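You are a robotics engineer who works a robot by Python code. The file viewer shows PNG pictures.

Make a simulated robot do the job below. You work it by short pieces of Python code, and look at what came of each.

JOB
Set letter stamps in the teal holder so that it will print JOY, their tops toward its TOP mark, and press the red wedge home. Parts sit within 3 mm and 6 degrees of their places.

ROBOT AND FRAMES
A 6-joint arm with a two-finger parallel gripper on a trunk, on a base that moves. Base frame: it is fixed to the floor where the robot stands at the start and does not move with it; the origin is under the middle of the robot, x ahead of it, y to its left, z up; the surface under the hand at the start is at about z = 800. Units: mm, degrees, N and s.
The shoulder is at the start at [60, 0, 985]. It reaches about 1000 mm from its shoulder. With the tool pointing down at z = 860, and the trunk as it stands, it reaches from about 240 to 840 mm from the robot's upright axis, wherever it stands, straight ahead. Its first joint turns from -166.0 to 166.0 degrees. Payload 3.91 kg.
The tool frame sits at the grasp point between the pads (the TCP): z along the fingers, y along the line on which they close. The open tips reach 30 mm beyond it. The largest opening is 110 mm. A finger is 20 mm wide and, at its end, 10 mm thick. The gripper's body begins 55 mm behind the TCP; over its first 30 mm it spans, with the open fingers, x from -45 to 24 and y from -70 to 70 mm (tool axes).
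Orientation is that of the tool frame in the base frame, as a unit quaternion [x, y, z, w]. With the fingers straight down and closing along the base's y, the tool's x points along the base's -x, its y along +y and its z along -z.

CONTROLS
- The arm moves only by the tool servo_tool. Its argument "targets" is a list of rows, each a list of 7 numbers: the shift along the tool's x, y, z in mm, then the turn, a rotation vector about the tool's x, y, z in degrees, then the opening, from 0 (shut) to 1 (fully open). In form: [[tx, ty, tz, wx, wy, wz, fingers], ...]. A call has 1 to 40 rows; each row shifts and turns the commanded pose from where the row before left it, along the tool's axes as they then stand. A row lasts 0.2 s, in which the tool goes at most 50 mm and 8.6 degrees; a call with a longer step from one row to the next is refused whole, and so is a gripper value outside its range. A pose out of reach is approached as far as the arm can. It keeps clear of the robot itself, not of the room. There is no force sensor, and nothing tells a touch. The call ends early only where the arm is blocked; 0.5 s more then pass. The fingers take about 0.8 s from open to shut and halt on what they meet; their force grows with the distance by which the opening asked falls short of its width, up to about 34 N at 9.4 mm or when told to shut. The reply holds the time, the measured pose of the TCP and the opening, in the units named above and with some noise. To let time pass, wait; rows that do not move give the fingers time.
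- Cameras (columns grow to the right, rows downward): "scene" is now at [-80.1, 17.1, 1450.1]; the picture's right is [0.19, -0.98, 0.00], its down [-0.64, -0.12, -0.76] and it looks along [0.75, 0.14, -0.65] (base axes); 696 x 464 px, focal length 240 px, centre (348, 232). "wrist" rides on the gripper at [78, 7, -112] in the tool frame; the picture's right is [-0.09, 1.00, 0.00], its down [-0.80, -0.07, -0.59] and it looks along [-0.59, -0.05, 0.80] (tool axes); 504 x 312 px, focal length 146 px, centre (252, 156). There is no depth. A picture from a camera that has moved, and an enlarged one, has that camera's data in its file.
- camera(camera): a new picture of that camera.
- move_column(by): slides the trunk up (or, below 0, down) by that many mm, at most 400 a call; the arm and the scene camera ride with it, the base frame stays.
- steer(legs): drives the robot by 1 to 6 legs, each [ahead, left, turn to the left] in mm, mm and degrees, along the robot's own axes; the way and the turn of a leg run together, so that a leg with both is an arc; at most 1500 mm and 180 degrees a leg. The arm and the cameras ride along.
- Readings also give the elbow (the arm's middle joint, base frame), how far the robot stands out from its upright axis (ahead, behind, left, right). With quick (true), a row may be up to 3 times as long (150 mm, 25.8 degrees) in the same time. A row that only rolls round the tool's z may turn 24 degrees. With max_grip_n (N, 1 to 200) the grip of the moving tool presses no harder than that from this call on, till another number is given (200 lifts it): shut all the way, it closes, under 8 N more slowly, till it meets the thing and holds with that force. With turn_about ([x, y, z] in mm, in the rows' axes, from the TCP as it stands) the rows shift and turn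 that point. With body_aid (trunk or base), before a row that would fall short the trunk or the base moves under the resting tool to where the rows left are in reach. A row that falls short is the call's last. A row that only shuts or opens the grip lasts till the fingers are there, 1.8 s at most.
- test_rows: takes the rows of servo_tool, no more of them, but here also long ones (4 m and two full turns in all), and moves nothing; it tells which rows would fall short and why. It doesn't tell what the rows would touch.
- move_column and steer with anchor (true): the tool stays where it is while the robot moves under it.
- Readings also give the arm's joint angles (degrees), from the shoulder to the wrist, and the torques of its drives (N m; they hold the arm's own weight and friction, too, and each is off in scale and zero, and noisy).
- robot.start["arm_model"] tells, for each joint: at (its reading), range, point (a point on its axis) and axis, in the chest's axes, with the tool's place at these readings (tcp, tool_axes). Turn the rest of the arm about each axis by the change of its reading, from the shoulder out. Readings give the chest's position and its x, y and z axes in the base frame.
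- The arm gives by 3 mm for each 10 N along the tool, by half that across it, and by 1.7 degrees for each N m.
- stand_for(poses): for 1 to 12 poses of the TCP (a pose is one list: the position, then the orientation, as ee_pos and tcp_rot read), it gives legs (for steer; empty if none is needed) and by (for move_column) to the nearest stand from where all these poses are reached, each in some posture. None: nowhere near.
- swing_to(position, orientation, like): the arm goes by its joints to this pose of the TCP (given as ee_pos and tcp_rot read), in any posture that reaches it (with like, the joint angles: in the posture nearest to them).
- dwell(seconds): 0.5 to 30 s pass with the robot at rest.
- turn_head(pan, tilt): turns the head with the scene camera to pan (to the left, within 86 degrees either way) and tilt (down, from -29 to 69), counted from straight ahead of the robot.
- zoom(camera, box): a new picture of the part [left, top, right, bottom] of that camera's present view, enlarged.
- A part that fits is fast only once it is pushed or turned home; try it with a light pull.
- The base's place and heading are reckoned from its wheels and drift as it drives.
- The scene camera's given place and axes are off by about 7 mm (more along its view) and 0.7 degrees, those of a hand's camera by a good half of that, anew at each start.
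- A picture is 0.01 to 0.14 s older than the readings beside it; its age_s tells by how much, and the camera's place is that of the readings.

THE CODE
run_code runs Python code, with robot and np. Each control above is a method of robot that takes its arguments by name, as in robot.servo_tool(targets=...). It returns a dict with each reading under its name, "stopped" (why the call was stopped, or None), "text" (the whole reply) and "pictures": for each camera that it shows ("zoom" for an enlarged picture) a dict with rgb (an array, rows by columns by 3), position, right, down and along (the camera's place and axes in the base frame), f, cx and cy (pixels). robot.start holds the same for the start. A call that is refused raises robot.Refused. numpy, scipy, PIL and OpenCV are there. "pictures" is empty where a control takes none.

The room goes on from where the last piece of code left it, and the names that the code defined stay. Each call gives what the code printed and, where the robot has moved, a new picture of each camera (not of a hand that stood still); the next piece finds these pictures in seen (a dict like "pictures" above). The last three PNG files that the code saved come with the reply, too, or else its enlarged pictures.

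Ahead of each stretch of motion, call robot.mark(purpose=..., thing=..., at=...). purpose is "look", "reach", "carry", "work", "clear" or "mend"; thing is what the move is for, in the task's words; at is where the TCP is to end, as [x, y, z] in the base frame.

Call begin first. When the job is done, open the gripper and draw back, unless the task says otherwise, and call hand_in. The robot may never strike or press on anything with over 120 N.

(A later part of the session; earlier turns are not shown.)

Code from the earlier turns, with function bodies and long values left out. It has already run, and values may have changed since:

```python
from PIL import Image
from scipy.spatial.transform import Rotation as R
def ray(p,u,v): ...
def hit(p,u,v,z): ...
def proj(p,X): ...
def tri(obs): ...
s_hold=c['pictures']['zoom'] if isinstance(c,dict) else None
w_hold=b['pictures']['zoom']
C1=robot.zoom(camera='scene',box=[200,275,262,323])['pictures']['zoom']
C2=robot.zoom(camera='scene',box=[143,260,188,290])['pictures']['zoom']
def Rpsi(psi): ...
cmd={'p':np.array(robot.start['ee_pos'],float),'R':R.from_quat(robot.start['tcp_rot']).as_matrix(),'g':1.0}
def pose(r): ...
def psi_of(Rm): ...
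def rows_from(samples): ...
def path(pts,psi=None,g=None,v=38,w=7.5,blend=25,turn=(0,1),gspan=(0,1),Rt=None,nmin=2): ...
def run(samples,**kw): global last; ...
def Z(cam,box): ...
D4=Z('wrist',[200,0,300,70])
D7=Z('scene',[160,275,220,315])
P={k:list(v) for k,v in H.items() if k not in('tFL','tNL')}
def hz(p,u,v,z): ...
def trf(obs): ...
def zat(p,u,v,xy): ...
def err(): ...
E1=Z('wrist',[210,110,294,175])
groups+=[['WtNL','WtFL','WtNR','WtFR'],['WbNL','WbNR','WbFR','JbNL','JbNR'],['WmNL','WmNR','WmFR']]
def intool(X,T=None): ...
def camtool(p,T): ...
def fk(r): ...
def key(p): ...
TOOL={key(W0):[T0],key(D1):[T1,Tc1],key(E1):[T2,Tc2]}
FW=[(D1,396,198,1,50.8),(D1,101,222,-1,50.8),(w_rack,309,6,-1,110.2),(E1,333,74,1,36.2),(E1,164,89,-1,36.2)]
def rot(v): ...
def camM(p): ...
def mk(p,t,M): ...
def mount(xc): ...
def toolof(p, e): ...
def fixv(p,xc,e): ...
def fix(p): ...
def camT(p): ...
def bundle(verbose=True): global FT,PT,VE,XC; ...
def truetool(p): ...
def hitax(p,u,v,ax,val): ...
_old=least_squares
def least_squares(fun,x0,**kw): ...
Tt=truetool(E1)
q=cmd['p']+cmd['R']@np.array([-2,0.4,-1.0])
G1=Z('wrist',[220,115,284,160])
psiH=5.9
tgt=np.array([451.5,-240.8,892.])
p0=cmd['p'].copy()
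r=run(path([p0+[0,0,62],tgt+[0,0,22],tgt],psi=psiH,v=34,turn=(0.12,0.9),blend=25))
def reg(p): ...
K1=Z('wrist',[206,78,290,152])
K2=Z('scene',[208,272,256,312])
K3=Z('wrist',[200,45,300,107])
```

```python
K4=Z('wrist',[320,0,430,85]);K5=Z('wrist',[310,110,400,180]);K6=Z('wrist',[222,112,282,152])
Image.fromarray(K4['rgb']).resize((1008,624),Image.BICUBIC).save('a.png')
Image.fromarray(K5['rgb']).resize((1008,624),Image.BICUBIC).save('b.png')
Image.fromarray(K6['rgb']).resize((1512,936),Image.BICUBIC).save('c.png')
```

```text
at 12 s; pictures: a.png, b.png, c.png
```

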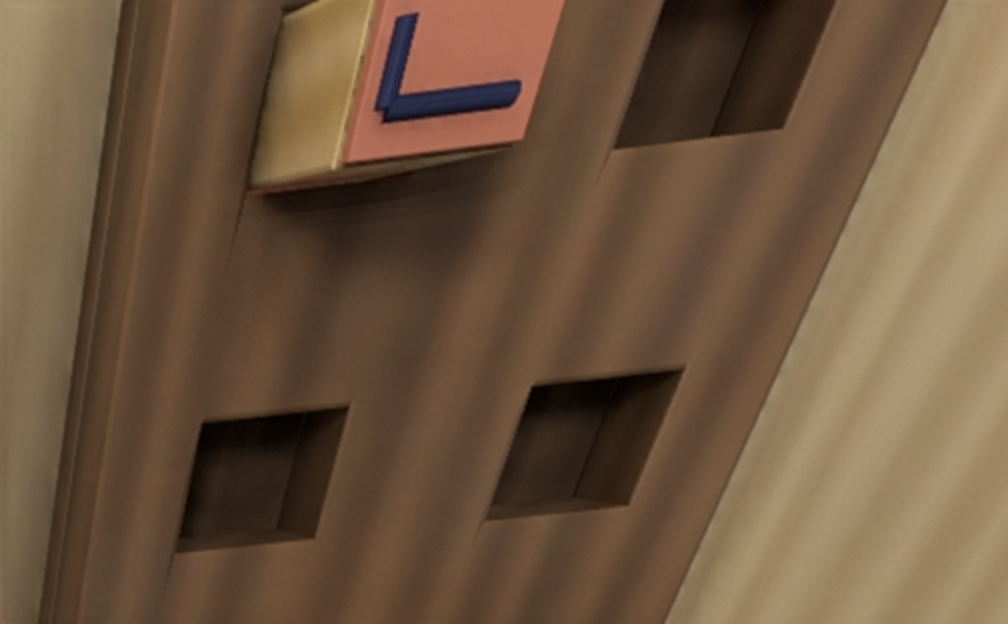

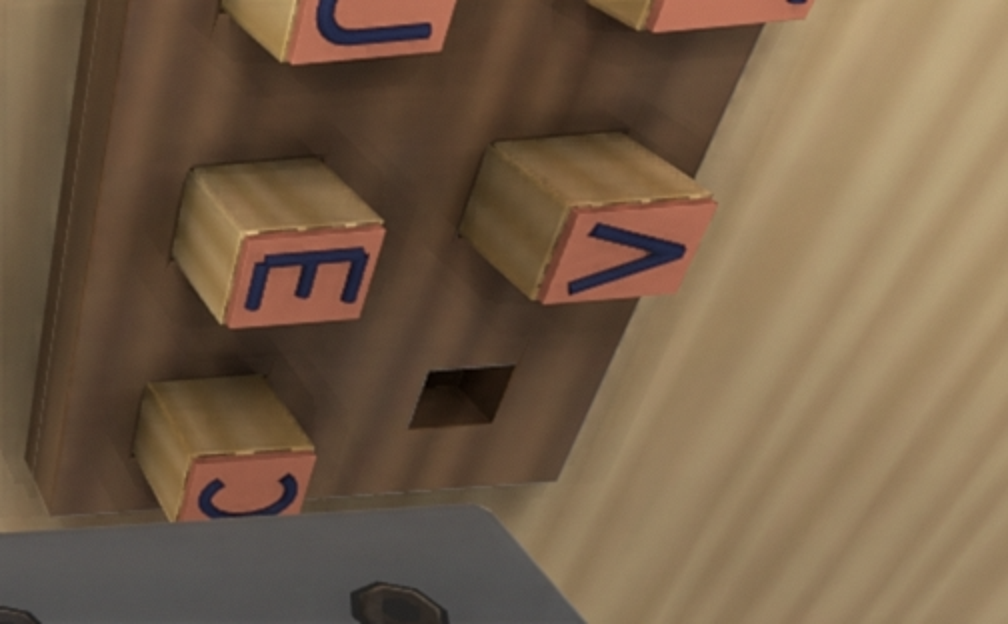

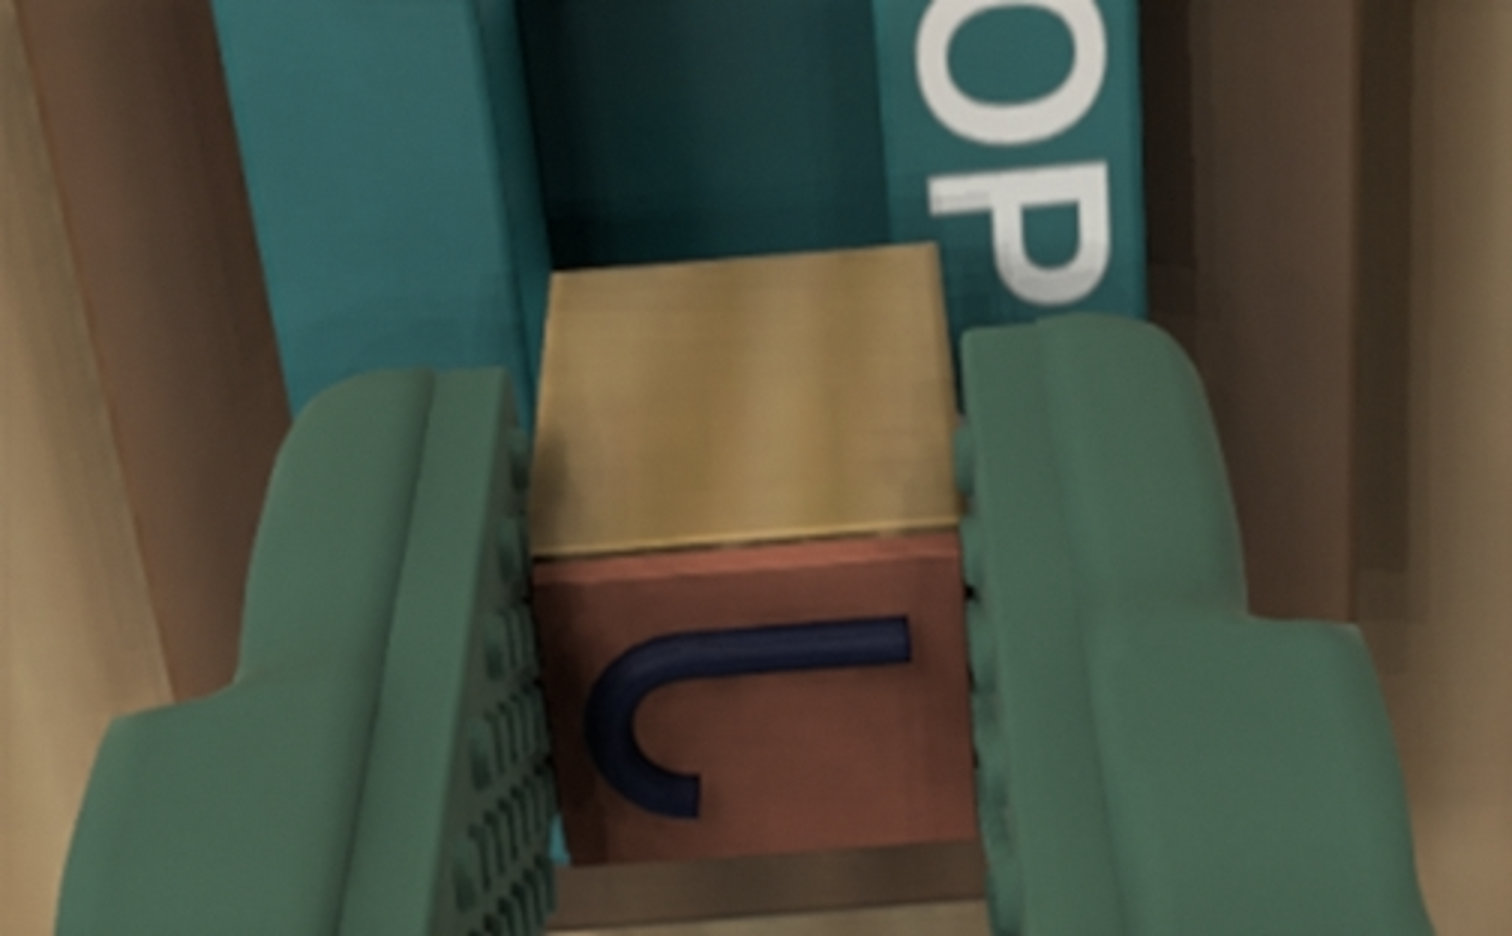

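```python
least_squares=_old
def add(p,sc,**d):
    for k,(u,v) in d.items(): P.setdefault(k,[]).append((p,u/sc,v/sc))
add(K1,3,wNL=(640,80),wFL=(805,66),pNL=(627,225),pFL=(852,203),aL=(878,146),aR=(886,266),aA=(985,198))
add(K3,2,wNL=(390,397),wFL=(524,384),pNL=(381,511),pFL=(560,493),aL=(581,448),aR=(586,543),aA=(666,489),tNL=(219,296),tFL=(677,243))
add(K2,1,tFL=(106,351),tFR=(397,95),tNR=(521,162),pNR=(417,200),pNL=(268,338),pFL=(216,308),wNL=(224,366),wFL=(185,344),aA=(188,286),aL=(192,314),aR=(224,286))
add(C1,1,aA=(224,207),aL=(229,230),aR=(255,207),tFL=(157,262));add(s_hold,1,aA=(217,118),aL=(205,143),aR=(241,145),tNL=(163,263),tFL=(124,108));add(w_hold,1,aA=(320,205),aL=(325,178),aR=(300,181))
P['tNL']=P['tNL'][:1]+[(w_hold,313,62)] if False else P['tNL'][:1]
del P['tNL']
add(K4,2,h1FR=(783,128),h1NR=(613,150),h2FL=(684,368),h2FR=(629,505),h2NL=(532,385),h2NR=(487,520),h7FL=(350,405),h7FR=(315,539),h7NL=(201,422),h7NR=(176,553))
add(D7,1,h7FL=(380,210),h7FR=(436,167),h7NL=(427,241),h7NR=(484,196));add(D4,1,h1NR=(205,87))
add(K5,2,h5FL=(515,365),h5FR=(494,423),h5NL=(429,371),h5NR=(409,429),rFR=(556,481),rNR=(51,515))
groups[0]+=['aL','aR','aA'];groups[1]+=['h1NR','h7FL','h7FR','h7NL','h7NR']
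FW+=[(K6,964/3,334/3,1,19.3),(K6,505/3,368/3,-1,19.3)]
bundle(False)
Tt=truetool(K1);print('tool',Tt[0],psi_of(Tt[1]))
for k in ['pNR','pFR','pNL','pFL','wNL','wFL','aL','aR','aA','tFL','tFR','tNR']: print(k,PT[k],intool(PT[k],Tt),[np.round(proj(fix(p),PT[k])-[u,v],1).tolist() for p,u,v in P[k]])
for k in ['JtNL','JtNR','JbNL','JbNR','JrFL','JrFR']: print(k,PT[k],intool(PT[k],truetool(E1)))
```

```text
cams [ 1.38 -0.22 -0.6   0.68 -0.46  0.38  0.64  2.64 -0.16 -0.09  0.02  0.01] 
sd [1.31 2.26 2.05 0.14 0.11 0.13 0.3  0.87 0.8  0.12 0.09 0.11 0.84 0.16 0.49] finger [ 8.02  0.82 29.68] rms 0.7001877891553484 mount [  75.53    6.76 -113.5 ]
('scene', np.float64(-80.1), np.float64(17.1), np.float64(1450.1)) [ 0.2  -0.24  0.13 -0.13 -0.21 -0.05]
('scene', np.float64(-117.1), np.float64(-74.6), np.float64(1450.8)) [-0.52 -0.15  0.14  0.05 -0.04  0.  ]
('wrist', np.float64(361.0), np.float64(17.6), np.float64(1175.3)) [-0.14 -0.57 -0.25 -0.1  -0.14  0.06]
('scene', np.float64(-116.3), np.float64(-75.9), np.float64(1450.8)) [ 0.04  0.04  0.03  0.03 -0.03  0.02]
('wrist', np.float64(452.8), np.float64(-163.5), np.float64(1003.9)) [ 0.52  0.6   0.03  0.11 -0.01  0.  ]
('scene', np.float64(-115.3), np.float64(-75.5), np.float64(1450.9)) [-0.35 -0.01  0.08  0.03 -0.01  0.01]
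('wrist', np.float64(608.3), np.float64(-141.1), np.float64(1016.8)) [ 1.32 -0.46  0.79  0.03 -0.16 -0.07]
('wrist', np.float64(595.1), np.float64(-140.8), np.float64(963.5)) [ 1.07  0.74  0.61 -0.05  0.03  0.01]
('scene', np.float64(-115.2), np.float64(-75.5), np.float64(1451.0)) [-0.    0.02  0.02  0.02 -0.01  0.03]
tool [ 454.69 -240.89  892.24] 5.585855328843211
pNR [ 443.7 -258.6  831.6] [-16.58 -12.73  60.61] [[-0.0, 0.1], [0.5, 0.2], [0.8, 1.1], [0.9, 0.4]]
pFR [ 463.81 -256.64  831.52] [-16.59   7.48  60.71] [[0.7, 0.0], [-1.7, -0.8], [-0.1, -0.6]]
pNL [ 438.43 -209.17  831.54] [ 33.12 -13.16  60.7 ] [[0.5, -0.4], [1.1, 0.4], [-0.3, 0.5], [-0.1, -0.2], [-0.0, -0.2], [-0.9, -0.2]]
pFL [ 458.56 -207.2   831.47] [33.13  7.06 60.79] [[-0.9, -1.0], [-0.8, -1.0], [0.2, -1.4], [-0.4, 0.1], [-0.4, 0.5], [-0.4, -2.0]]
wNL [ 440.02 -197.46  831.52] [ 44.62 -10.44  60.73] [[0.5, -0.5], [-0.7, 0.5], [-0.5, 0.0], [-0.5, 0.6], [0.2, 0.2], [-1.1, 0.8]]
wFL [ 454.45 -196.01  831.58] [44.66  4.06 60.69] [[-0.3, -0.5], [0.3, 0.0], [0.7, -0.8], [0.4, -0.2], [-0.1, 0.1], [0.6, -0.6]]
aL [ 460.89 -202.3   831.59] [37.77  9.86 60.68] [[0.3, -0.3], [0.3, -0.2], [1.4, 0.5], [0.7, 1.0], [-0.4, -0.6], [-1.7, 0.7]]
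aR [ 461.87 -212.31  831.55] [27.72  9.86 60.72] [[-0.1, -0.9], [0.6, -0.7], [1.7, 0.4], [1.6, 0.7], [0.9, 0.0], [-0.8, 2.4]]
aA [ 470.52 -206.63  831.54] [32.52 19.02 60.74] [[-0.0, 0.1], [-0.0, 0.5], [-0.6, -0.4], [0.8, 0.1], [-0.6, -0.3], [3.7, -0.8]]
tFL [ 470.1  -182.77  830.84] [56.32 20.93 61.45] [[0.1, -0.1], [-0.5, 0.6], [-0.4, -0.1], [3.1, 0.2]]
tFR [ 479.87 -277.6   831.73] [-39.01  21.42  60.51] [[-1.0, -0.1], [0.3, -0.1], [-0.2, 0.7], [0.3, 0.3]]
tNR [ 432.32 -283.18  830.75] [-39.94 -26.45  61.44] [[1.0, 2.7], [-1.1, -0.1], [0.1, -0.0], [-0.5, -0.5]]
JtNL [ 671.09 -159.39  832.12] [ 0.54 10.43 20.3 ]
JtNR [ 665.01 -178.16  832.38] [ 0.75 -9.3  20.1 ]
JbNL [ 671.65 -159.47  800.36] [ 0.03 10.6  52.06]
JbNR [ 665.5  -178.49  800.4 ] [ 0.23 -9.39 52.07]
JrFL [ 685.87 -164.3   833.63] [-15.04  10.14  18.82]
JrFR [ 680.32 -182.72  833.19] [-15.22  -9.1   19.3 ]
at 12 s; pictures: none, as the robot has not moved
```

```python
from scipy.ndimage import map_coordinates,gaussian_filter
def edge(p,a,b,half=4,n=25,sign=0,ch=None):
    "subpixel edge points between pixel a and b; returns points and a fitted line"
    img=p['rgb'].astype(float);g=img.mean(2) if ch is None else img@np.array(ch,float)
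    g=gaussian_filter(g,0.7);a=np.array(a,float);b=np.array(b,float);t=(b-a)/np.linalg.norm(b-a);nn=np.array([-t[1],t[0]])
    ss=np.arange(-half,half+.01,.1);pts=[]
    for f in np.linspace(0,1,n):
        c_=a+(b-a)*f
        prof=np.mean([map_coordinates(g,[c_[1]+k*t[1]+ss*nn[1]-.5,c_[0]+k*t[0]+ss*nn[0]-.5],order=3,mode='nearest') for k in(-1,0,1)],0)
        d=np.gradient(prof);d=np.abs(d) if sign==0 else d*sign
        pts.append(c_+nn*ss[np.argmax(d)])
    pts=np.array(pts);s=(pts-a)@t;o=(pts-a)@nn;w=np.ones(n)
    for _ in range(5):
        cf=np.polyfit(s,o,1,w=w);rs=o-np.polyval(cf,s);w=1/np.sqrt(1+(rs/0.4)**2)
    L=np.linalg.norm(b-a)
    return a+nn*np.polyval(cf,0),b+nn*np.polyval(cf,L),float(np.median(np.abs(rs)))
def edge3(p,cp,A,B,ax,val,**kw):
    a,b,m=edge(p,proj(cp,A),proj(cp,B),**kw);return hitax(cp,*a,ax,val),hitax(cp,*b,ax,val),m
K7=Z('wrist',[206,84,290,136])
ct=camT(K7);zt_=60.7
print('near wall',edge3(K7,ct,[31,-13.1,zt_],[-2,-12.9,zt_],2,zt_))
print('far wall',edge3(K7,ct,[31,7.1,zt_],[-2,7.3,zt_],2,zt_))
print('outer far',edge3(K7,ct,[40,21,zt_],[-2,21.2,zt_],2,zt_))
print('outer near',edge3(K7,ct,[40,-27,zt_],[-8,-26.8,zt_],2,zt_))
c6=camT(K6)
eb=edge(K6,(565/3,272/3),(925/3,244/3));el=edge(K6,(552/3,285/3),(540/3,420/3));er=edge(K6,(938/3,255/3),(955/3,410/3))
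def isect(e1,e2):
    a,b=e1[:2];c_,d=e2[:2];t=np.linalg.solve(np.column_stack([b-a,c_-d]),c_-a);return a+(b-a)*t[0]
bl,br=isect(eb,el),isect(eb,er);print(bl*3,br*3,eb[2],el[2],er[2])
for z in (52,53,54): 
    a_,b_=hitax(c6,*bl,2,z),hitax(c6,*br,2,z);print(z,a_,b_,b_[1]-a_[1],(a_[1]+b_[1])/2)
X=trf([(K6,*bl),(K2,344,229)]);print('tri',X,intool(X[0],Tt))
X=trf([(K6,*br),(K2,288,193)]);print('tri',X,intool(X[0],Tt))
for uv in [(529/3,556/3),(962/3,521/3)]: print(hitax(c6,*uv,2,21.3))
```

```text
near wall (array([ 30.99, -13.4 ,  60.7 ]), array([ -2.02, -13.13,  60.7 ]), 0.0419520979010497)
far wall (array([31.  ,  7.23, 60.7 ]), array([-2.  ,  7.54, 60.7 ]), 0.09658131861342345)
outer far (array([40.01, 20.9 , 60.7 ]), array([-2.  , 21.23, 60.7 ]), 0.13303108054513224)
outer near (array([ 39.99, -27.09,  60.7 ]), array([ -7.99, -26.69,  60.7 ]), 0.03379435750969011)
[551.46 272.88] [933.37 242.49] 0.05371542679017663 0.08801257438551813 0.5908077081488505
52 [  2.64 -10.21  52.  ] [ 2.59  9.61 52.  ] 19.820623234064755 -0.3034728170787142
53 [  2.2  -10.32  53.  ] [ 2.15  9.62 53.  ] 19.94038830384073 -0.34615651499668765
54 [  1.76 -10.42  54.  ] [ 1.71  9.64 54.  ] 20.06015337361671 -0.3888402129146602
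tri (array([ 444.3 , -239.19,  840.1 ]), [array([-0.1, -0.5]), array([ 0.2, -0.3])]) [  2.67 -10.23  52.13]
tri (array([ 463.94, -236.39,  843.28]), [array([0.3, 2.2]), array([-0.7,  1.2])]) [ 3.55  9.59 48.98]
[ 2.84 -9.72 21.3 ]
[ 2.9  9.6 21.3]
at 12 s; pictures: 051_zoom.png
```

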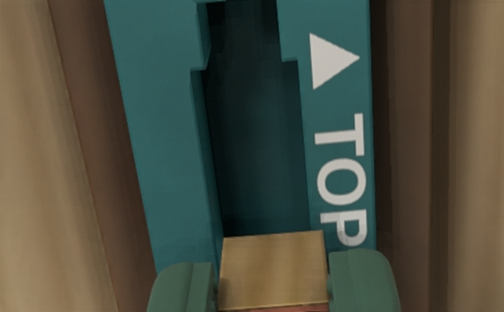

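```python
def rel(d,wz=0,g=None,n=2,w=None,**kw):
    p0,R0,g0=cmd['p'].copy(),cmd['R'].copy(),cmd['g'];g1=g0 if g is None else g
    wv=np.array([0,0,wz]) if w is None else np.array(w)
    return run([(p0+R0@np.array(d)*f,R0@rot(wv*f),g0+(g1-g0)*f) for f in np.arange(1,n+1)/n],**kw)
rel([0,-2.5,6.0],wz=-0.6)
def pocket(p,z0,y0,xs=(31,0),show=True):
    ct=camT(p);z=z0
    for it in range(3):
        on=edge3(p,ct,[xs[0]+9,y0-24,z],[xs[1],y0-24,z],2,z,half=6);of=edge3(p,ct,[xs[0]+9,y0+24,z],[xs[1],y0+24,z],2,z,half=6)
        wd=(of[0][1]+of[1][1]-on[0][1]-on[1][1])/2;y0=(of[0][1]+of[1][1]+on[0][1]+on[1][1])/4
        cz=ct['position'][2];z=cz+(z-cz)*47.96/wd;y0=ct['position'][1]+(y0-ct['position'][1])*47.96/wd
    a=edge3(p,ct,[xs[0],y0-10.3,z],[xs[1],y0-10.3,z],2,z);b=edge3(p,ct,[xs[0],y0+10.3,z],[xs[1],y0+10.3,z],2,z)
    ang=np.degrees(np.arctan2(on[0][1]+of[0][1]-on[1][1]-of[1][1],on[0][0]+of[0][0]-on[1][0]-of[1][0]))
    print('rim z %.2f'%z,'walls',a,b,'\n centre y at x=%d: %.2f (outer %.2f) width %.2f yaw %.2f'%(xs[1],(a[1][1]+b[1][1])/2,(on[1][1]+of[1][1])/2,b[1][1]-a[1][1],ang),on[2],of[2])
    return z
def held(p,x0,z0,hw=10,y0=-0.3):
    ct=camT(p)
    eb=edge(p,proj(ct,[x0,y0-hw+1,z0]),proj(ct,[x0,y0+hw-1,z0]),half=7,ch=[1,0,-.5])
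    el=edge(p,proj(ct,[x0,y0-hw,z0-1.5]),proj(ct,[x0,y0-hw,z0-14]),ch=[1,0,-.5]);er=edge(p,proj(ct,[x0,y0+hw,z0-1.5]),proj(ct,[x0,y0+hw,z0-14]),ch=[1,0,-.5])
    a_,b_=hitax(ct,*isect(eb,el),2,z0),hitax(ct,*isect(eb,er),2,z0)
    print('held bottom',a_,b_,'w %.2f cy %.2f yaw %.2f'%(b_[1]-a_[1],(a_[1]+b_[1])/2,np.degrees(np.arctan2(a_[0]-b_[0],b_[1]-a_[1]))),eb[2],el[2],er[2])
L1=Z('wrist',[206,84,290,136]);reg(L1)
pocket(L1,54.7,-0.4);held(L1,2.4,52.6)
L2=Z('scene',[215,275,245,300])
Image.fromarray(L1['rgb']).resize((1512,936),Image.BICUBIC).save('a.png');Image.fromarray(L2['rgb']).save('b.png')
```

```text
n 2 t 12.3 stopped None pos [ 449.1 -242.   886.6] err [ 0.09 -0.94  0.6 ] psi 6.16 roterr [-0.17  0.15 -0.34] grip 19.3 tq [-0.25, -19.08, -0.63, -6.08, -0.89, -0.08, 0.01]
rim z 57.70 walls (array([ 31.01, -10.09,  57.7 ]), array([  0.  , -10.23,  57.7 ]), 0.23012261723993688) (array([30.99, 10.73, 57.7 ]), array([-0.01, 10.55, 57.7 ]), 0.1538500893855943) 
 centre y at x=0: 0.16 (outer -0.57) width 20.78 yaw 1.62 0.044776749579483736 2.53676694988396
held bottom [  2.4  -10.29  52.6 ] [ 2.35  9.91 52.6 ] w 20.20 cy -0.19 yaw 0.14 0.05116510799853771 0.044174758513280094 0.06464283026777806
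at 12 s; pictures: scene, wrist, a.png, b.png
```

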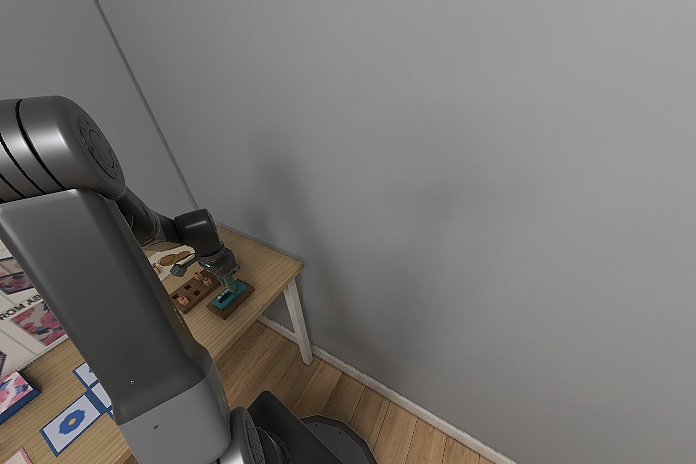

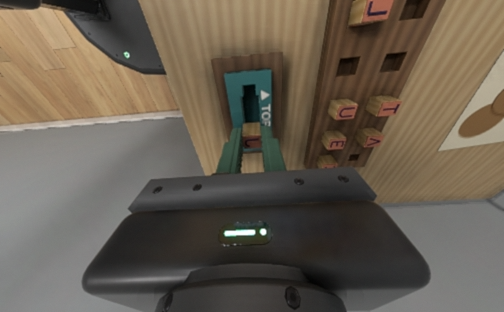

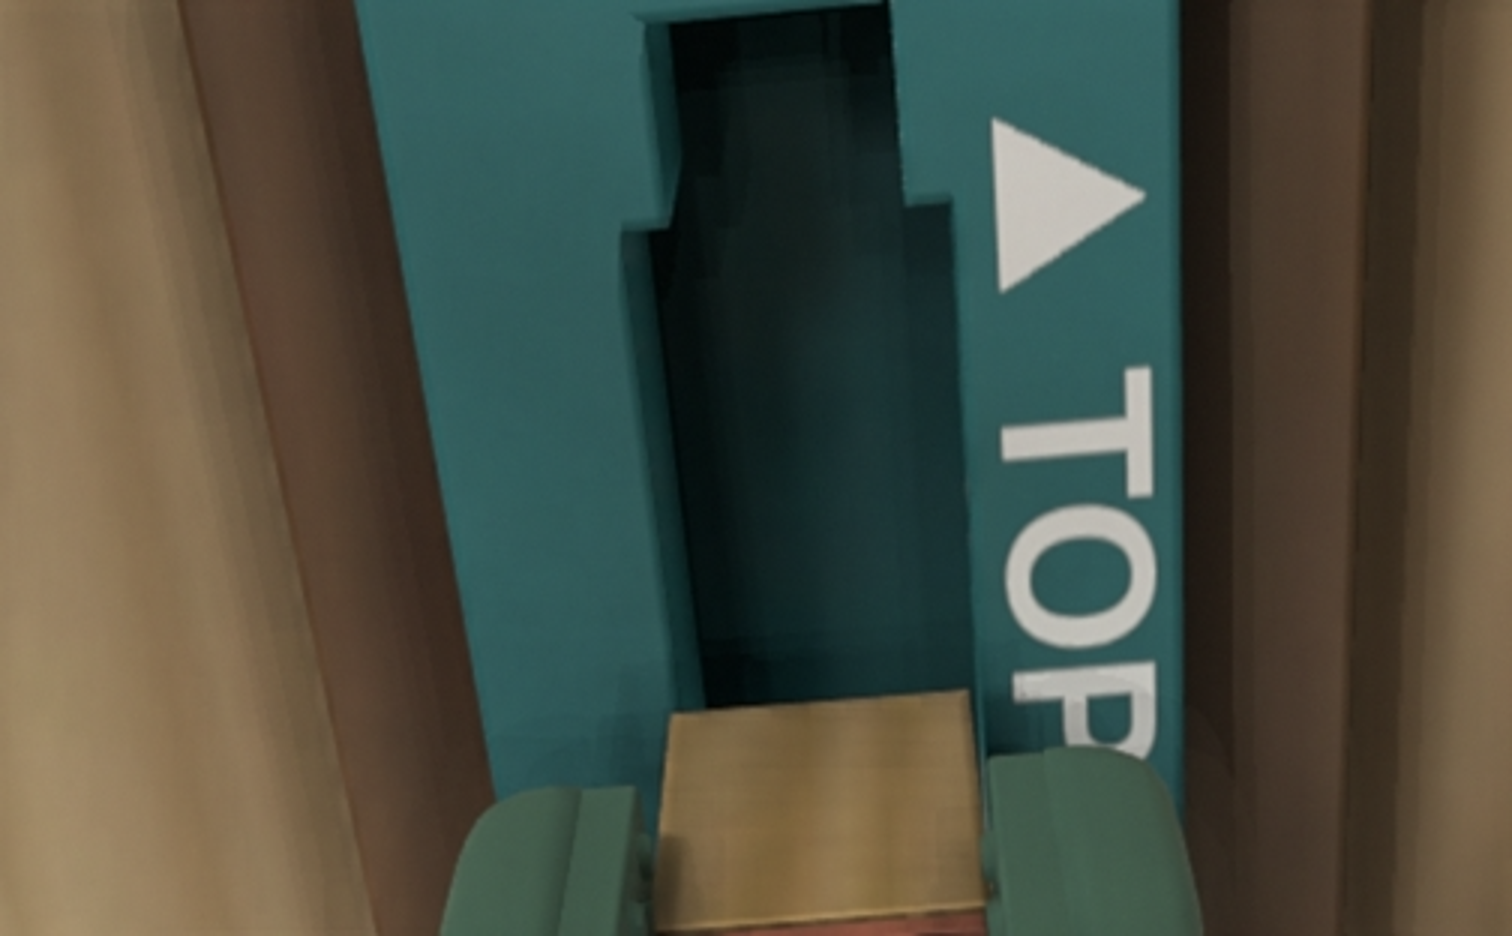

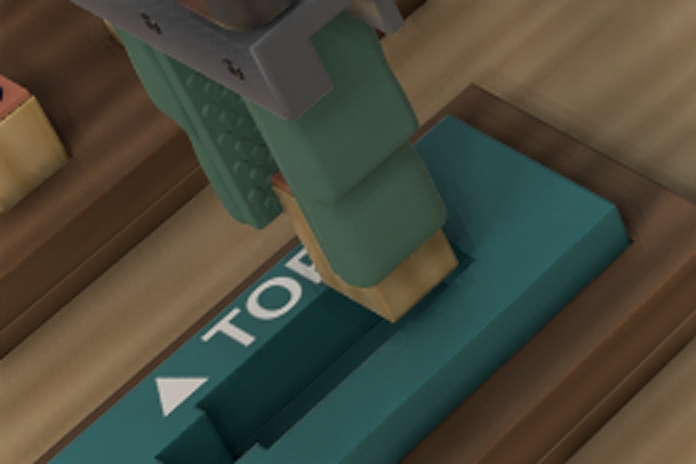

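```python
def pocket(p,z0,y0,xs=(31,0),wall=True):
    ct=camT(p);z=z0
    for it in range(3):
        on=edge3(p,ct,[xs[0]+9,y0-24,z],[xs[1],y0-24,z],2,z,half=6,ch=[0,1,1],sign=-1);of=edge3(p,ct,[xs[0]+9,y0+24,z],[xs[1],y0+24,z],2,z,half=5 if it==0 else 2.5,ch=[-1.5,1,1],sign=1)
        wd=(of[0][1]+of[1][1]-on[0][1]-on[1][1])/2;y0=(of[0][1]+of[1][1]+on[0][1]+on[1][1])/4
        cz=ct['position'][2];z=cz+(z-cz)*WOUT/wd;y0=ct['position'][1]+(y0-ct['position'][1])*WOUT/wd
    ang=np.degrees(np.arctan2(on[0][1]+of[0][1]-on[1][1]-of[1][1],on[0][0]+of[0][0]-on[1][0]-of[1][0]))
    print('rim z %.2f outer centre y at x=%d: %.2f yaw %.2f'%(z,xs[1],(on[1][1]+of[1][1])/2,ang),'res %.2f %.2f'%(on[2],of[2]))
    if wall:
        a=edge3(p,ct,[xs[0],y0-10.3,z],[xs[1],y0-10.3,z],2,z);b=edge3(p,ct,[xs[0],y0+10.3,z],[xs[1],y0+10.3,z],2,z)
        print(' walls',a,b,'\n centre y %.2f width %.2f'%((a[1][1]+b[1][1])/2,b[1][1]-a[1][1]))
    return z
WOUT=48.0
pocket(K7,60.7,-2.9,xs=(31,2));pocket(L1,54.7,0.1,xs=(31,2));held(K7,2.4,52.6);held(L1,2.4,52.6)
ct=camT(L1);print([hitax(ct,u/3,v/3,2,54.8) for u,v in [(993,118),(1001,294),(1148,195),(621,231),(951,202)]])
```

```text
rim z 60.72 outer centre y at x=2: -2.79 yaw -0.45 res 0.03 0.09
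 walls (array([ 30.99, -13.36,  60.72]), array([  2.  , -13.19,  60.72]), 0.12335880226084789) (array([31.  ,  7.24, 60.72]), array([ 2.  ,  7.5 , 60.72]), 0.0999333534668716) 
 centre y -2.85 width 20.69
rim z 54.85 outer centre y at x=2: 0.52 yaw 0.04 res 0.05 0.07
 walls (array([31.  , -9.83, 54.85]), array([ 1.99, -9.91, 54.85]), 0.17834757988530286) (array([31.01, 10.68, 54.85]), array([ 2.01, 10.48, 54.85]), 0.17195839100071852) 
 centre y 0.29 width 20.39
held bottom [  2.42 -10.29  52.6 ] [ 2.33  9.85 52.6 ] w 20.14 cy -0.22 yaw 0.26 0.059007693085934315 0.06230682967629611 0.045531902822731896
held bottom [  2.4  -10.29  52.6 ] [ 2.35  9.91 52.6 ] w 20.20 cy -0.19 yaw 0.14 0.05116510799853771 0.044174758513280094 0.06464283026777806
[array([37.63, 13.41, 54.8 ]), array([27.36, 13.4 , 54.8 ]), array([32.43, 22.59, 54.8 ]), array([33.15, -9.65, 54.8 ]), array([33.07, 10.62, 54.8 ])]
at 12 s; pictures: none, as the robot has not moved
```

```python
p0,R0=cmd['p'].copy(),cmd['R'].copy()
run([(p0+R0@np.array(d),R0,0.) for d in ([0,0.6,0.7],[0,0.6,2.2],[0,0.6,4.5])])
L3=Z('wrist',[206,92,290,144]);reg(L3)
pocket(L3,50.4,-0.2,xs=(31,5));held(L3,2.4,52.6)
L4=Z('scene',[215,275,245,300])
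Image.fromarray(L3['rgb']).resize((1512,936),Image.BICUBIC).save('a.png');Image.fromarray(L4['rgb']).save('b.png')
```

```text
n 3 t 13.3 stopped None pos [ 449.  -242.2  882.2] err [-0.61 -1.21  0.7 ] psi 6.16 roterr [-0.09  0.08 -0.34] grip 19.3 tq [-0.67, -18.86, -0.91, -5.93, -0.89, -0.02, -0.03]
rim z 50.22 outer centre y at x=5: -0.14 yaw 0.08 res 0.04 0.07
 walls (array([ 31.  , -10.49,  50.22]), array([  4.99, -10.51,  50.22]), 0.16741369902694692) (array([31.01, 10.01, 50.22]), array([ 5.01,  9.9 , 50.22]), 0.13671711983227341) 
 centre y -0.31 width 20.40
held bottom [  2.41 -10.3   52.6 ] [ 2.34  9.9  52.6 ] w 20.19 cy -0.20 yaw 0.19 0.06819361312374339 0.04827412820470428 0.13405682383246553
at 13 s; pictures: scene, wrist, a.png, b.png
```

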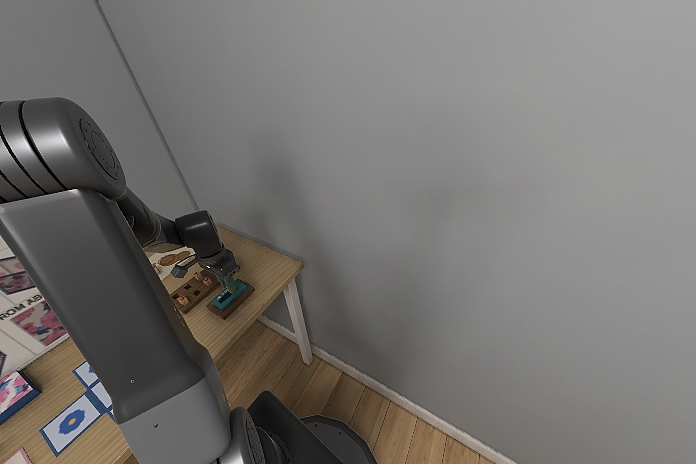

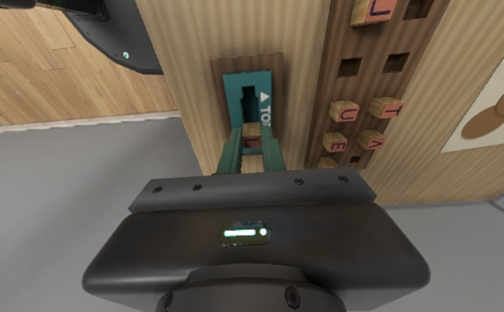

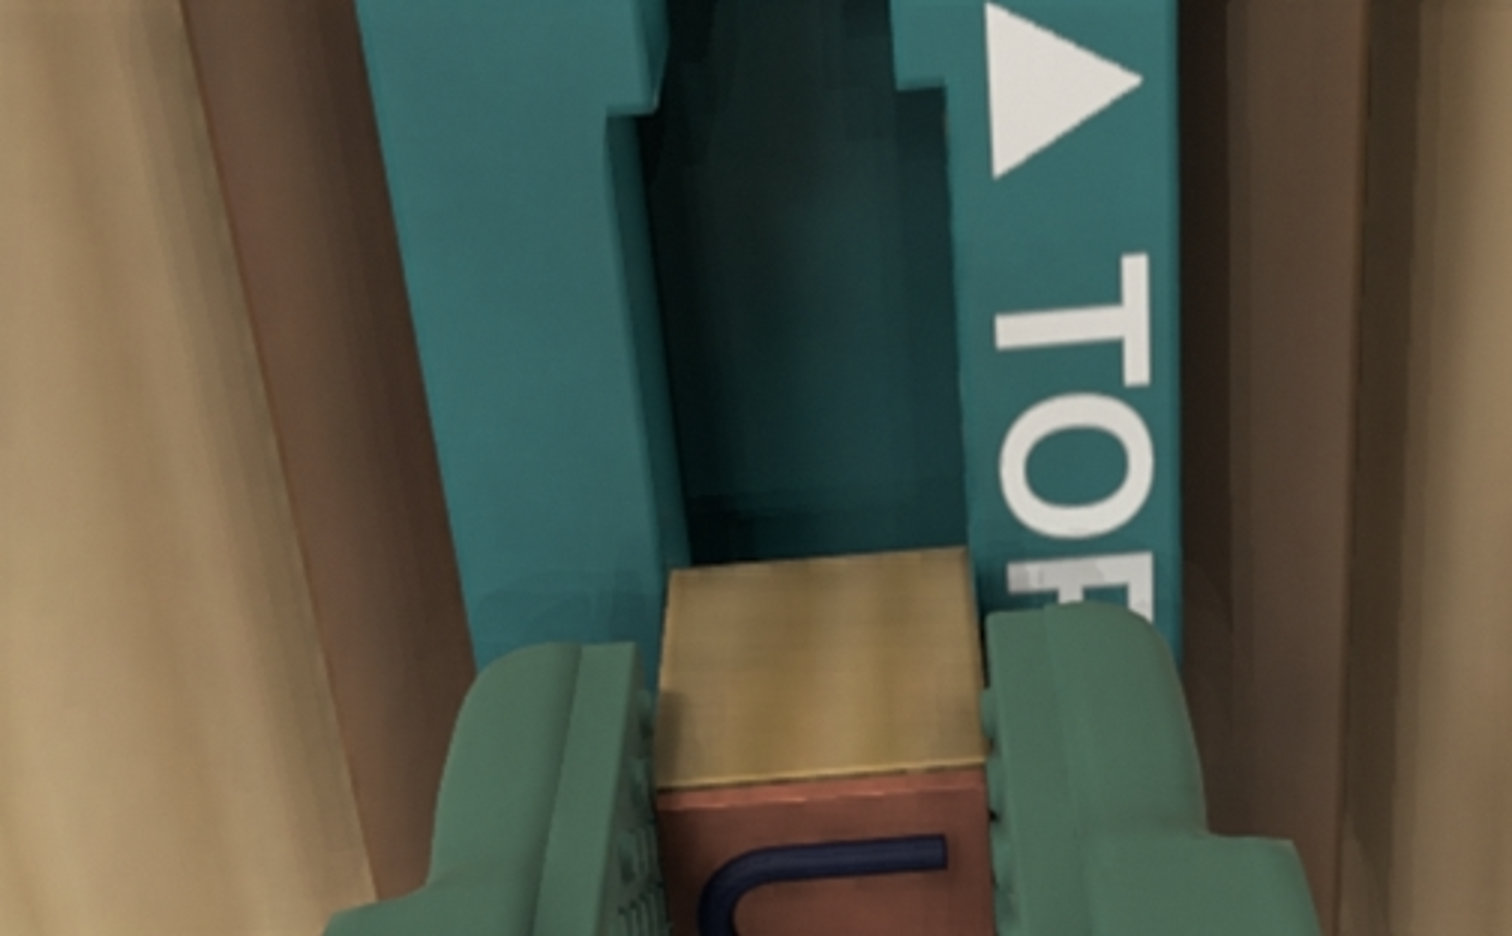

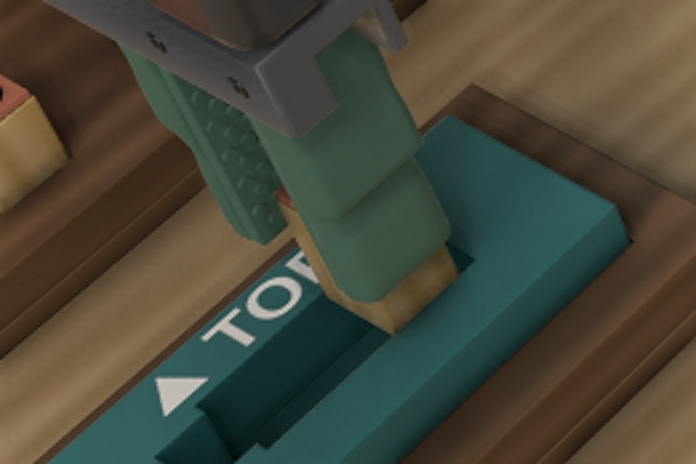

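```python
ct=camT(L3)
a,b,m=edge(L3,(648/3,180/3),(688/3,520/3),half=3);print(hitax(ct,*a,1,-10.5),hitax(ct,*b,1,-10.5),m)
ct=camT(K7);a,b,m=edge(K7,proj(ct,[28,-13.35,80]),proj(ct,[0,-13.1,80]),half=4);print(hitax(ct,*a,1,-13.35),hitax(ct,*b,1,-13.1),m)
ct=camT(L3);print('step',[hitax(ct,u/3,v/3,2,50.22) for u,v in [(607,117),(945,87)]])
zt=PT['pNR'][2]
a_=hz(L4,475,261,zt);b_=hz(L4,459,274,zt);c_=hz(L4,394,336,zt);d_=hz(L4,263,450,zt);print(a_,np.linalg.norm(a_-b_),np.linalg.norm(a_-c_),np.linalg.norm(a_-d_))
print('floor scene',zat(s_hold,392,203,PT['pFR']),zat(C1,393,150,PT['pFR']))
```

```text
[ 23.18 -10.5   69.78] [ -1.35 -10.5   69.66] 0.0731078959457252
[ 27.99 -13.35  80.06] [  0.11 -13.1   79.71] 0.07931239251661835
step [array([ 32.66, -10.27,  50.22]), array([32.61, 10.06, 50.22])]
[ 443.8  -258.35  831.6 ] 3.7317595712103606 20.089731703057733 50.00512641229704
floor scene [ 463.65 -256.96  814.15] [ 463.82 -256.6   811.25]
at 13 s; pictures: none, as the robot has not moved
```

```python
p0,R0=cmd['p'].copy(),cmd['R'].copy()
run([(p0+R0@np.array(d),R0,0.) for d in ([0,0,5],[-0.8,0,11.5],[-2.6,0,15.6],[-3.9,0,16.4],[-3.9,0,17.4])])
L5=Z('wrist',[206,92,290,152]);reg(L5)
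pocket(L5,33,-0.2,xs=(31,14),wall=False)
L6=Z('scene',[215,275,245,300])
Image.fromarray(L5['rgb']).resize((1512,936),Image.BICUBIC).save('a.png');Image.fromarray(L6['rgb']).save('b.png')
```

```text
n 5 t 14.5 stopped None pos [ 449.2 -245.7  867.2] err [-0.85 -0.84  3.1 ] psi 6.16 roterr [-0.08 -0.09 -0.34] grip 19.3 tq [1.11, -15.47, -0.59, -4.97, -0.84, -0.41, -0.13]
rim z 35.31 outer centre y at x=14: 0.03 yaw 0.22 res 0.03 0.04
at 15 s; pictures: scene, wrist, a.png, b.png
```

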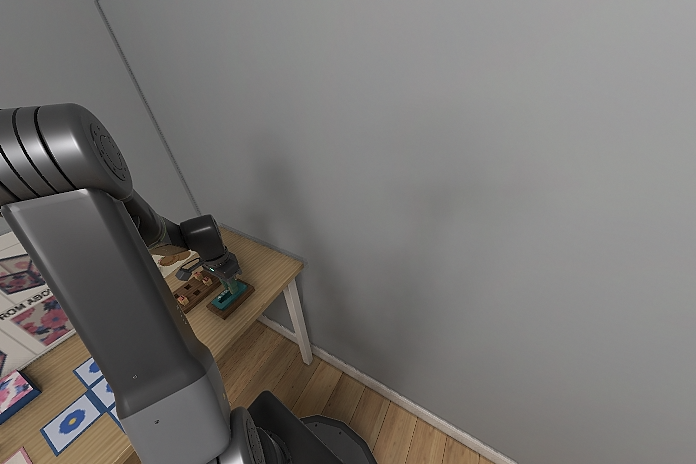

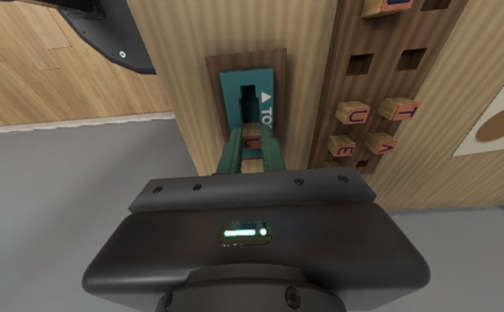

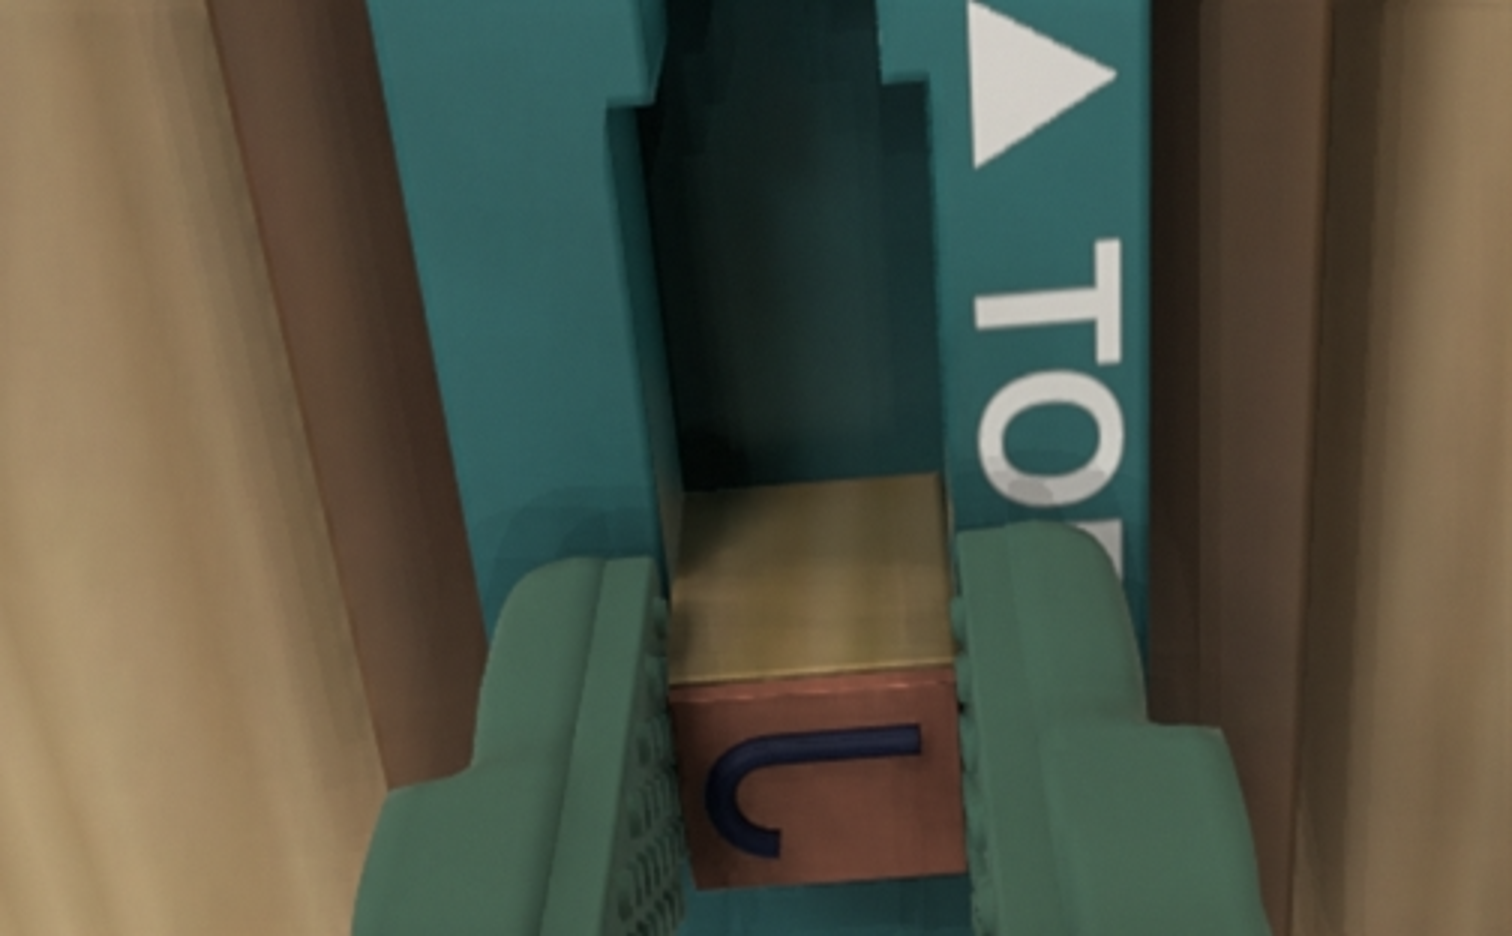

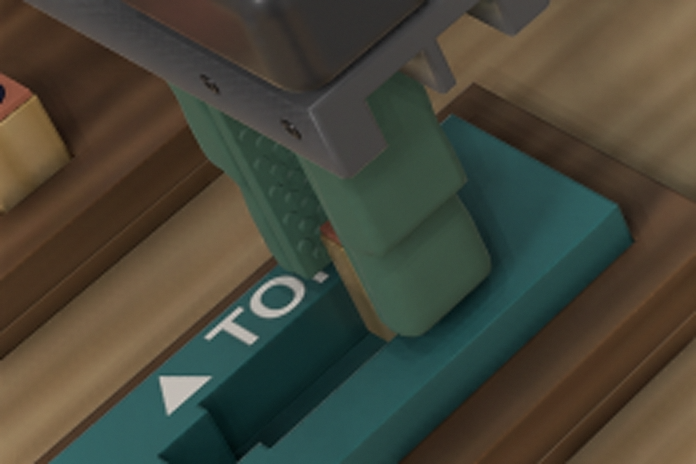

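```python
zs=833.6
Oc=np.array([hz(C2,u,v,zs) for u,v in [(95,112),(197,74),(205,118),(106,156)]]);print(Oc,Oc.mean(0))
Ob=np.array([hz(C2,u,v,800.7) for u,v in [(179,249),(277,208)]]);print(Ob,np.degrees(np.arctan2(*(Ob[0]-Ob[1])[1::-1])),np.degrees(np.arctan2(*(Oc[0]-Oc[1])[1::-1])))
robot.mark(purpose='clear',thing='letter stamp J',at=[450,-245,900])
p0,R0=cmd['p'].copy(),cmd['R'].copy()
run([(p0+[0,0,1.8],R0,0.0),(p0+[0,0,1.8],R0,0.31)])
psiO=71.5
tO=np.r_[Oc.mean(0)[:2],853.5]+4.5*Rpsi(psiO)[:,0]
robot.mark(purpose='reach',thing='letter stamp O',at=tO.tolist())
sm=path([p0+[0,0,50],tO+[0,0,52],tO+[0,0,26]],psi=psiO,g=0.36,v=40,turn=(0.1,0.9),blend=25)
print(robot.test_rows(targets=rows_from(sm))['text'])
run(sm)
M1=Z('wrist',[210,100,294,152]);reg(M1)
M2=Z('scene',[208,272,256,312]);M3=Z('scene',[140,255,176,283])
Image.fromarray(M1['rgb']).resize((1512,936),Image.BICUBIC).save('a.png');Image.fromarray(M2['rgb']).save('b.png');Image.fromarray(M3['rgb']).save('c.png')
```

```text
[[ 778.71 -138.58  833.6 ]
 [ 772.15 -157.09  833.6 ]
 [ 756.12 -151.92  833.6 ]
 [ 762.21 -134.08  833.6 ]] [ 767.3  -145.42  833.6 ]
[[ 764.3  -134.06  800.7 ]
 [ 758.76 -152.63  800.7 ]] 73.39923512902142 70.47536065245899
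n 2 t 15.2 stopped None pos [ 451.1 -245.6  865.4] err [ 1.05 -0.74 -0.5 ] psi 6.81 roterr [0.16 0.01 0.31] grip 34.4 tq [-0.56, -19.42, -0.72, -5.52, -0.99, -0.08, 0.0]
every row is in reach
n 14 t 18.8 stopped None pos [ 763.  -145.2  881.4] err [-0.03 -1.21  1.9 ] psi 71.36 roterr [ 0.02  0.11 -0.14] grip 42.4 tq [0.35, -30.35, -0.92, -8.71, -1.1, 0.09, -0.1]
at 19 s; pictures: scene, wrist, a.png, b.png, c.png
```

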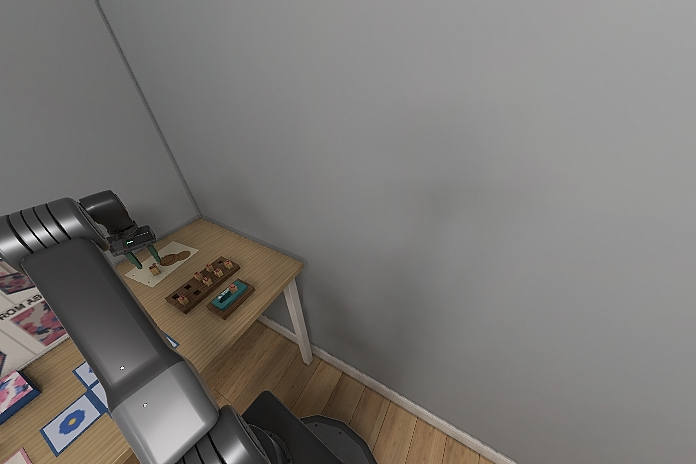

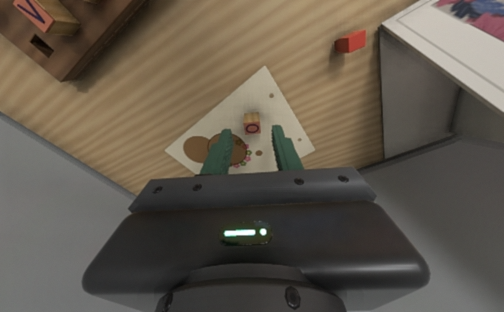

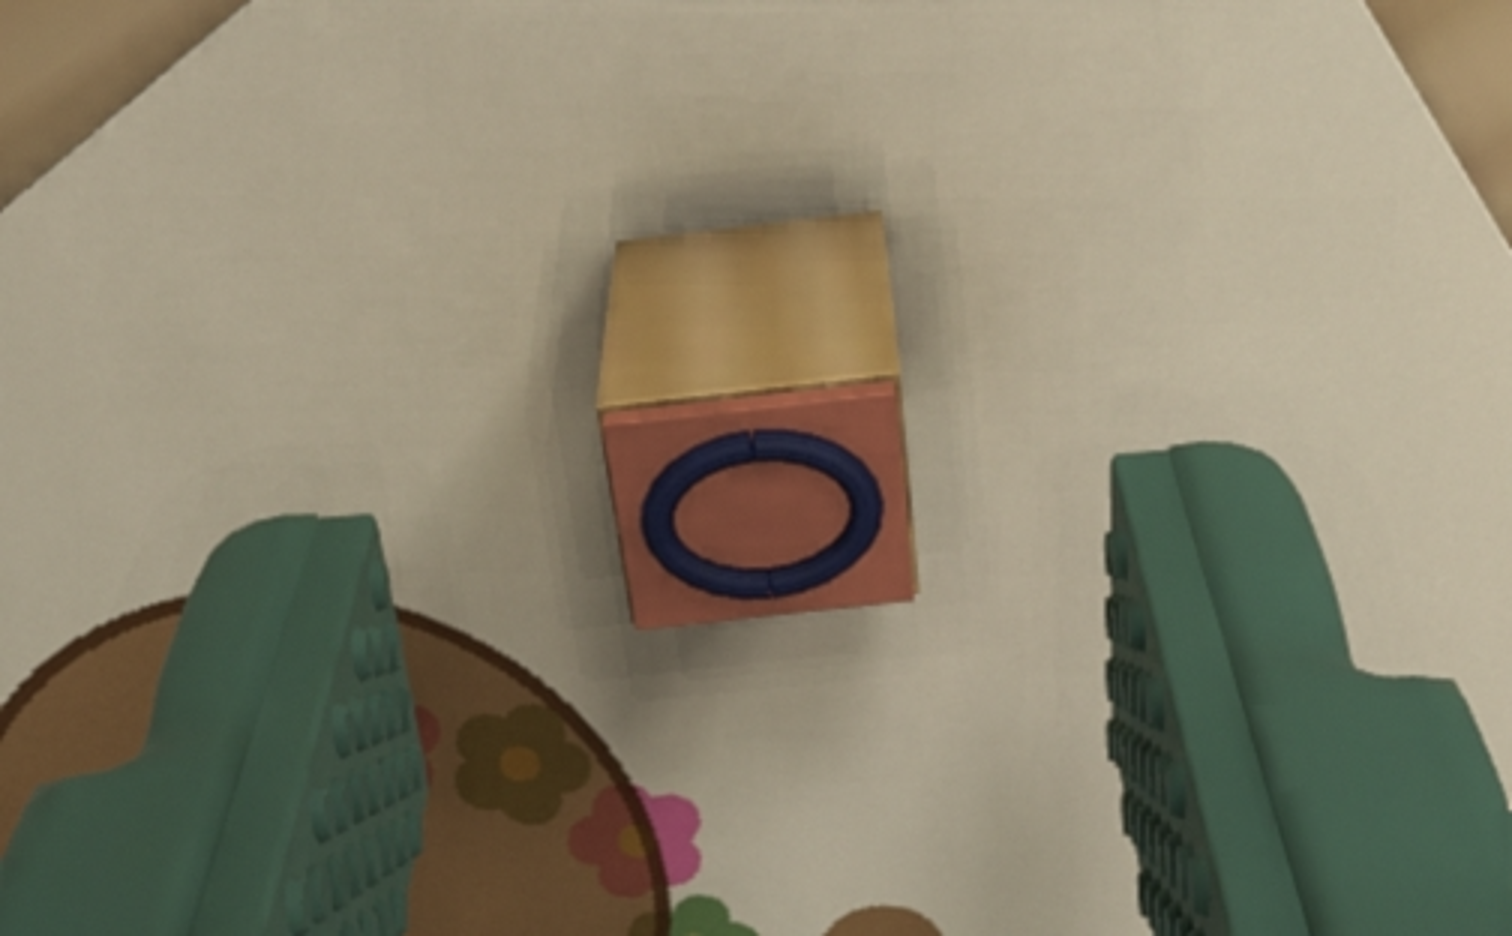

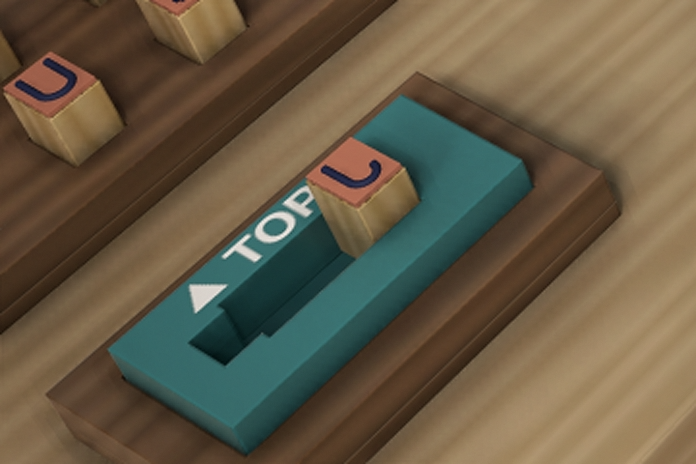

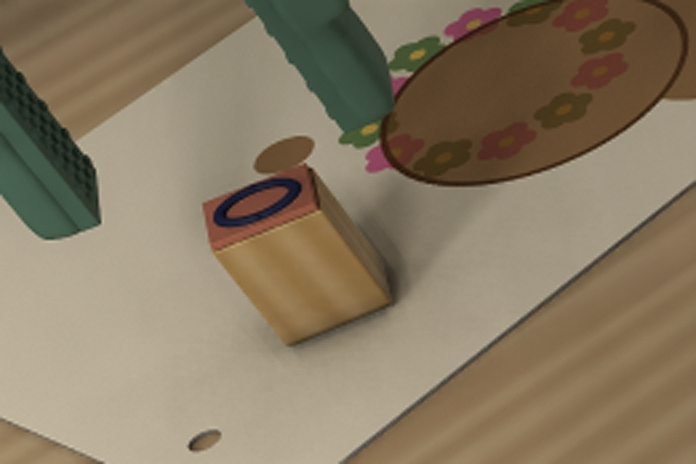

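```python
def boxfit(p,sc,obs,z0,hw=10,dx=16,h=31.6,zsd=1.0,x0=0):
    "upright block in tool axes; obs: list of ((ix,iy,height),(u,v)); ix=+1 camera side"
    ct=camT(p);Q=truetool(p)[1];up=Q.T@np.array([0,0,1.])
    Rb=R.align_vectors([up],[[0,0,-1.]])[0].as_matrix()
    def pt(x,c_): return x[:3]+Rb@rot([0,0,x[3]])@np.array([c_[0]*dx/2,c_[1]*hw,-c_[2]])
    def res(x): return np.r_[np.concatenate([proj(ct,pt(x,c_))-np.array(uv)/sc for c_,uv in obs])/0.5,(x[2]-z0)/zsd]
    s=least_squares(res,[x0,0,z0,0]);print('foot centre, yaw',s.x,'res',np.round(s.fun*.5,1));return s.x
k=9.65/10
ob=[((1,-1,0),(617,241)),((1,1,0),(880,212)),((1,-1,31.6),(598,408)),((1,1,31.6),(900,375)),((-.96,-k,33),(635,629)),((-.96,k,33),(914,600))]
xo=boxfit(M1,3,ob,80.5)
# same fit on the held J, for reference
boxfit(K6,3,[((1,-1,0),(551.5,273)),((1,1,0),(935,242.5)),((1,-1,31.6),(529,556)),((1,1,31.6),(962,521)),((-.96,-k,33),(571,867)),((-.96,k,33),(977,838))],52.6,zsd=3)
M4=Z('wrist',[325,22,381,62])
```

```text
foot centre, yaw [-3.09  0.24 81.51 -1.45] res [ 0.1 -0.8 -0.1 -1.   0.1  0.7 -0.2  0.9  0.3 -0.1 -0.2  0.1  0.5]
foot centre, yaw [-6.61 -0.28 55.1  -0.  ] res [ 1.5 -0.8 -0.2 -1.1 -1.7  1.7  0.9  1.9  0.2 -0.9 -0.5 -1.2  0.4]
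at 19 s; pictures: 071_zoom.png
```

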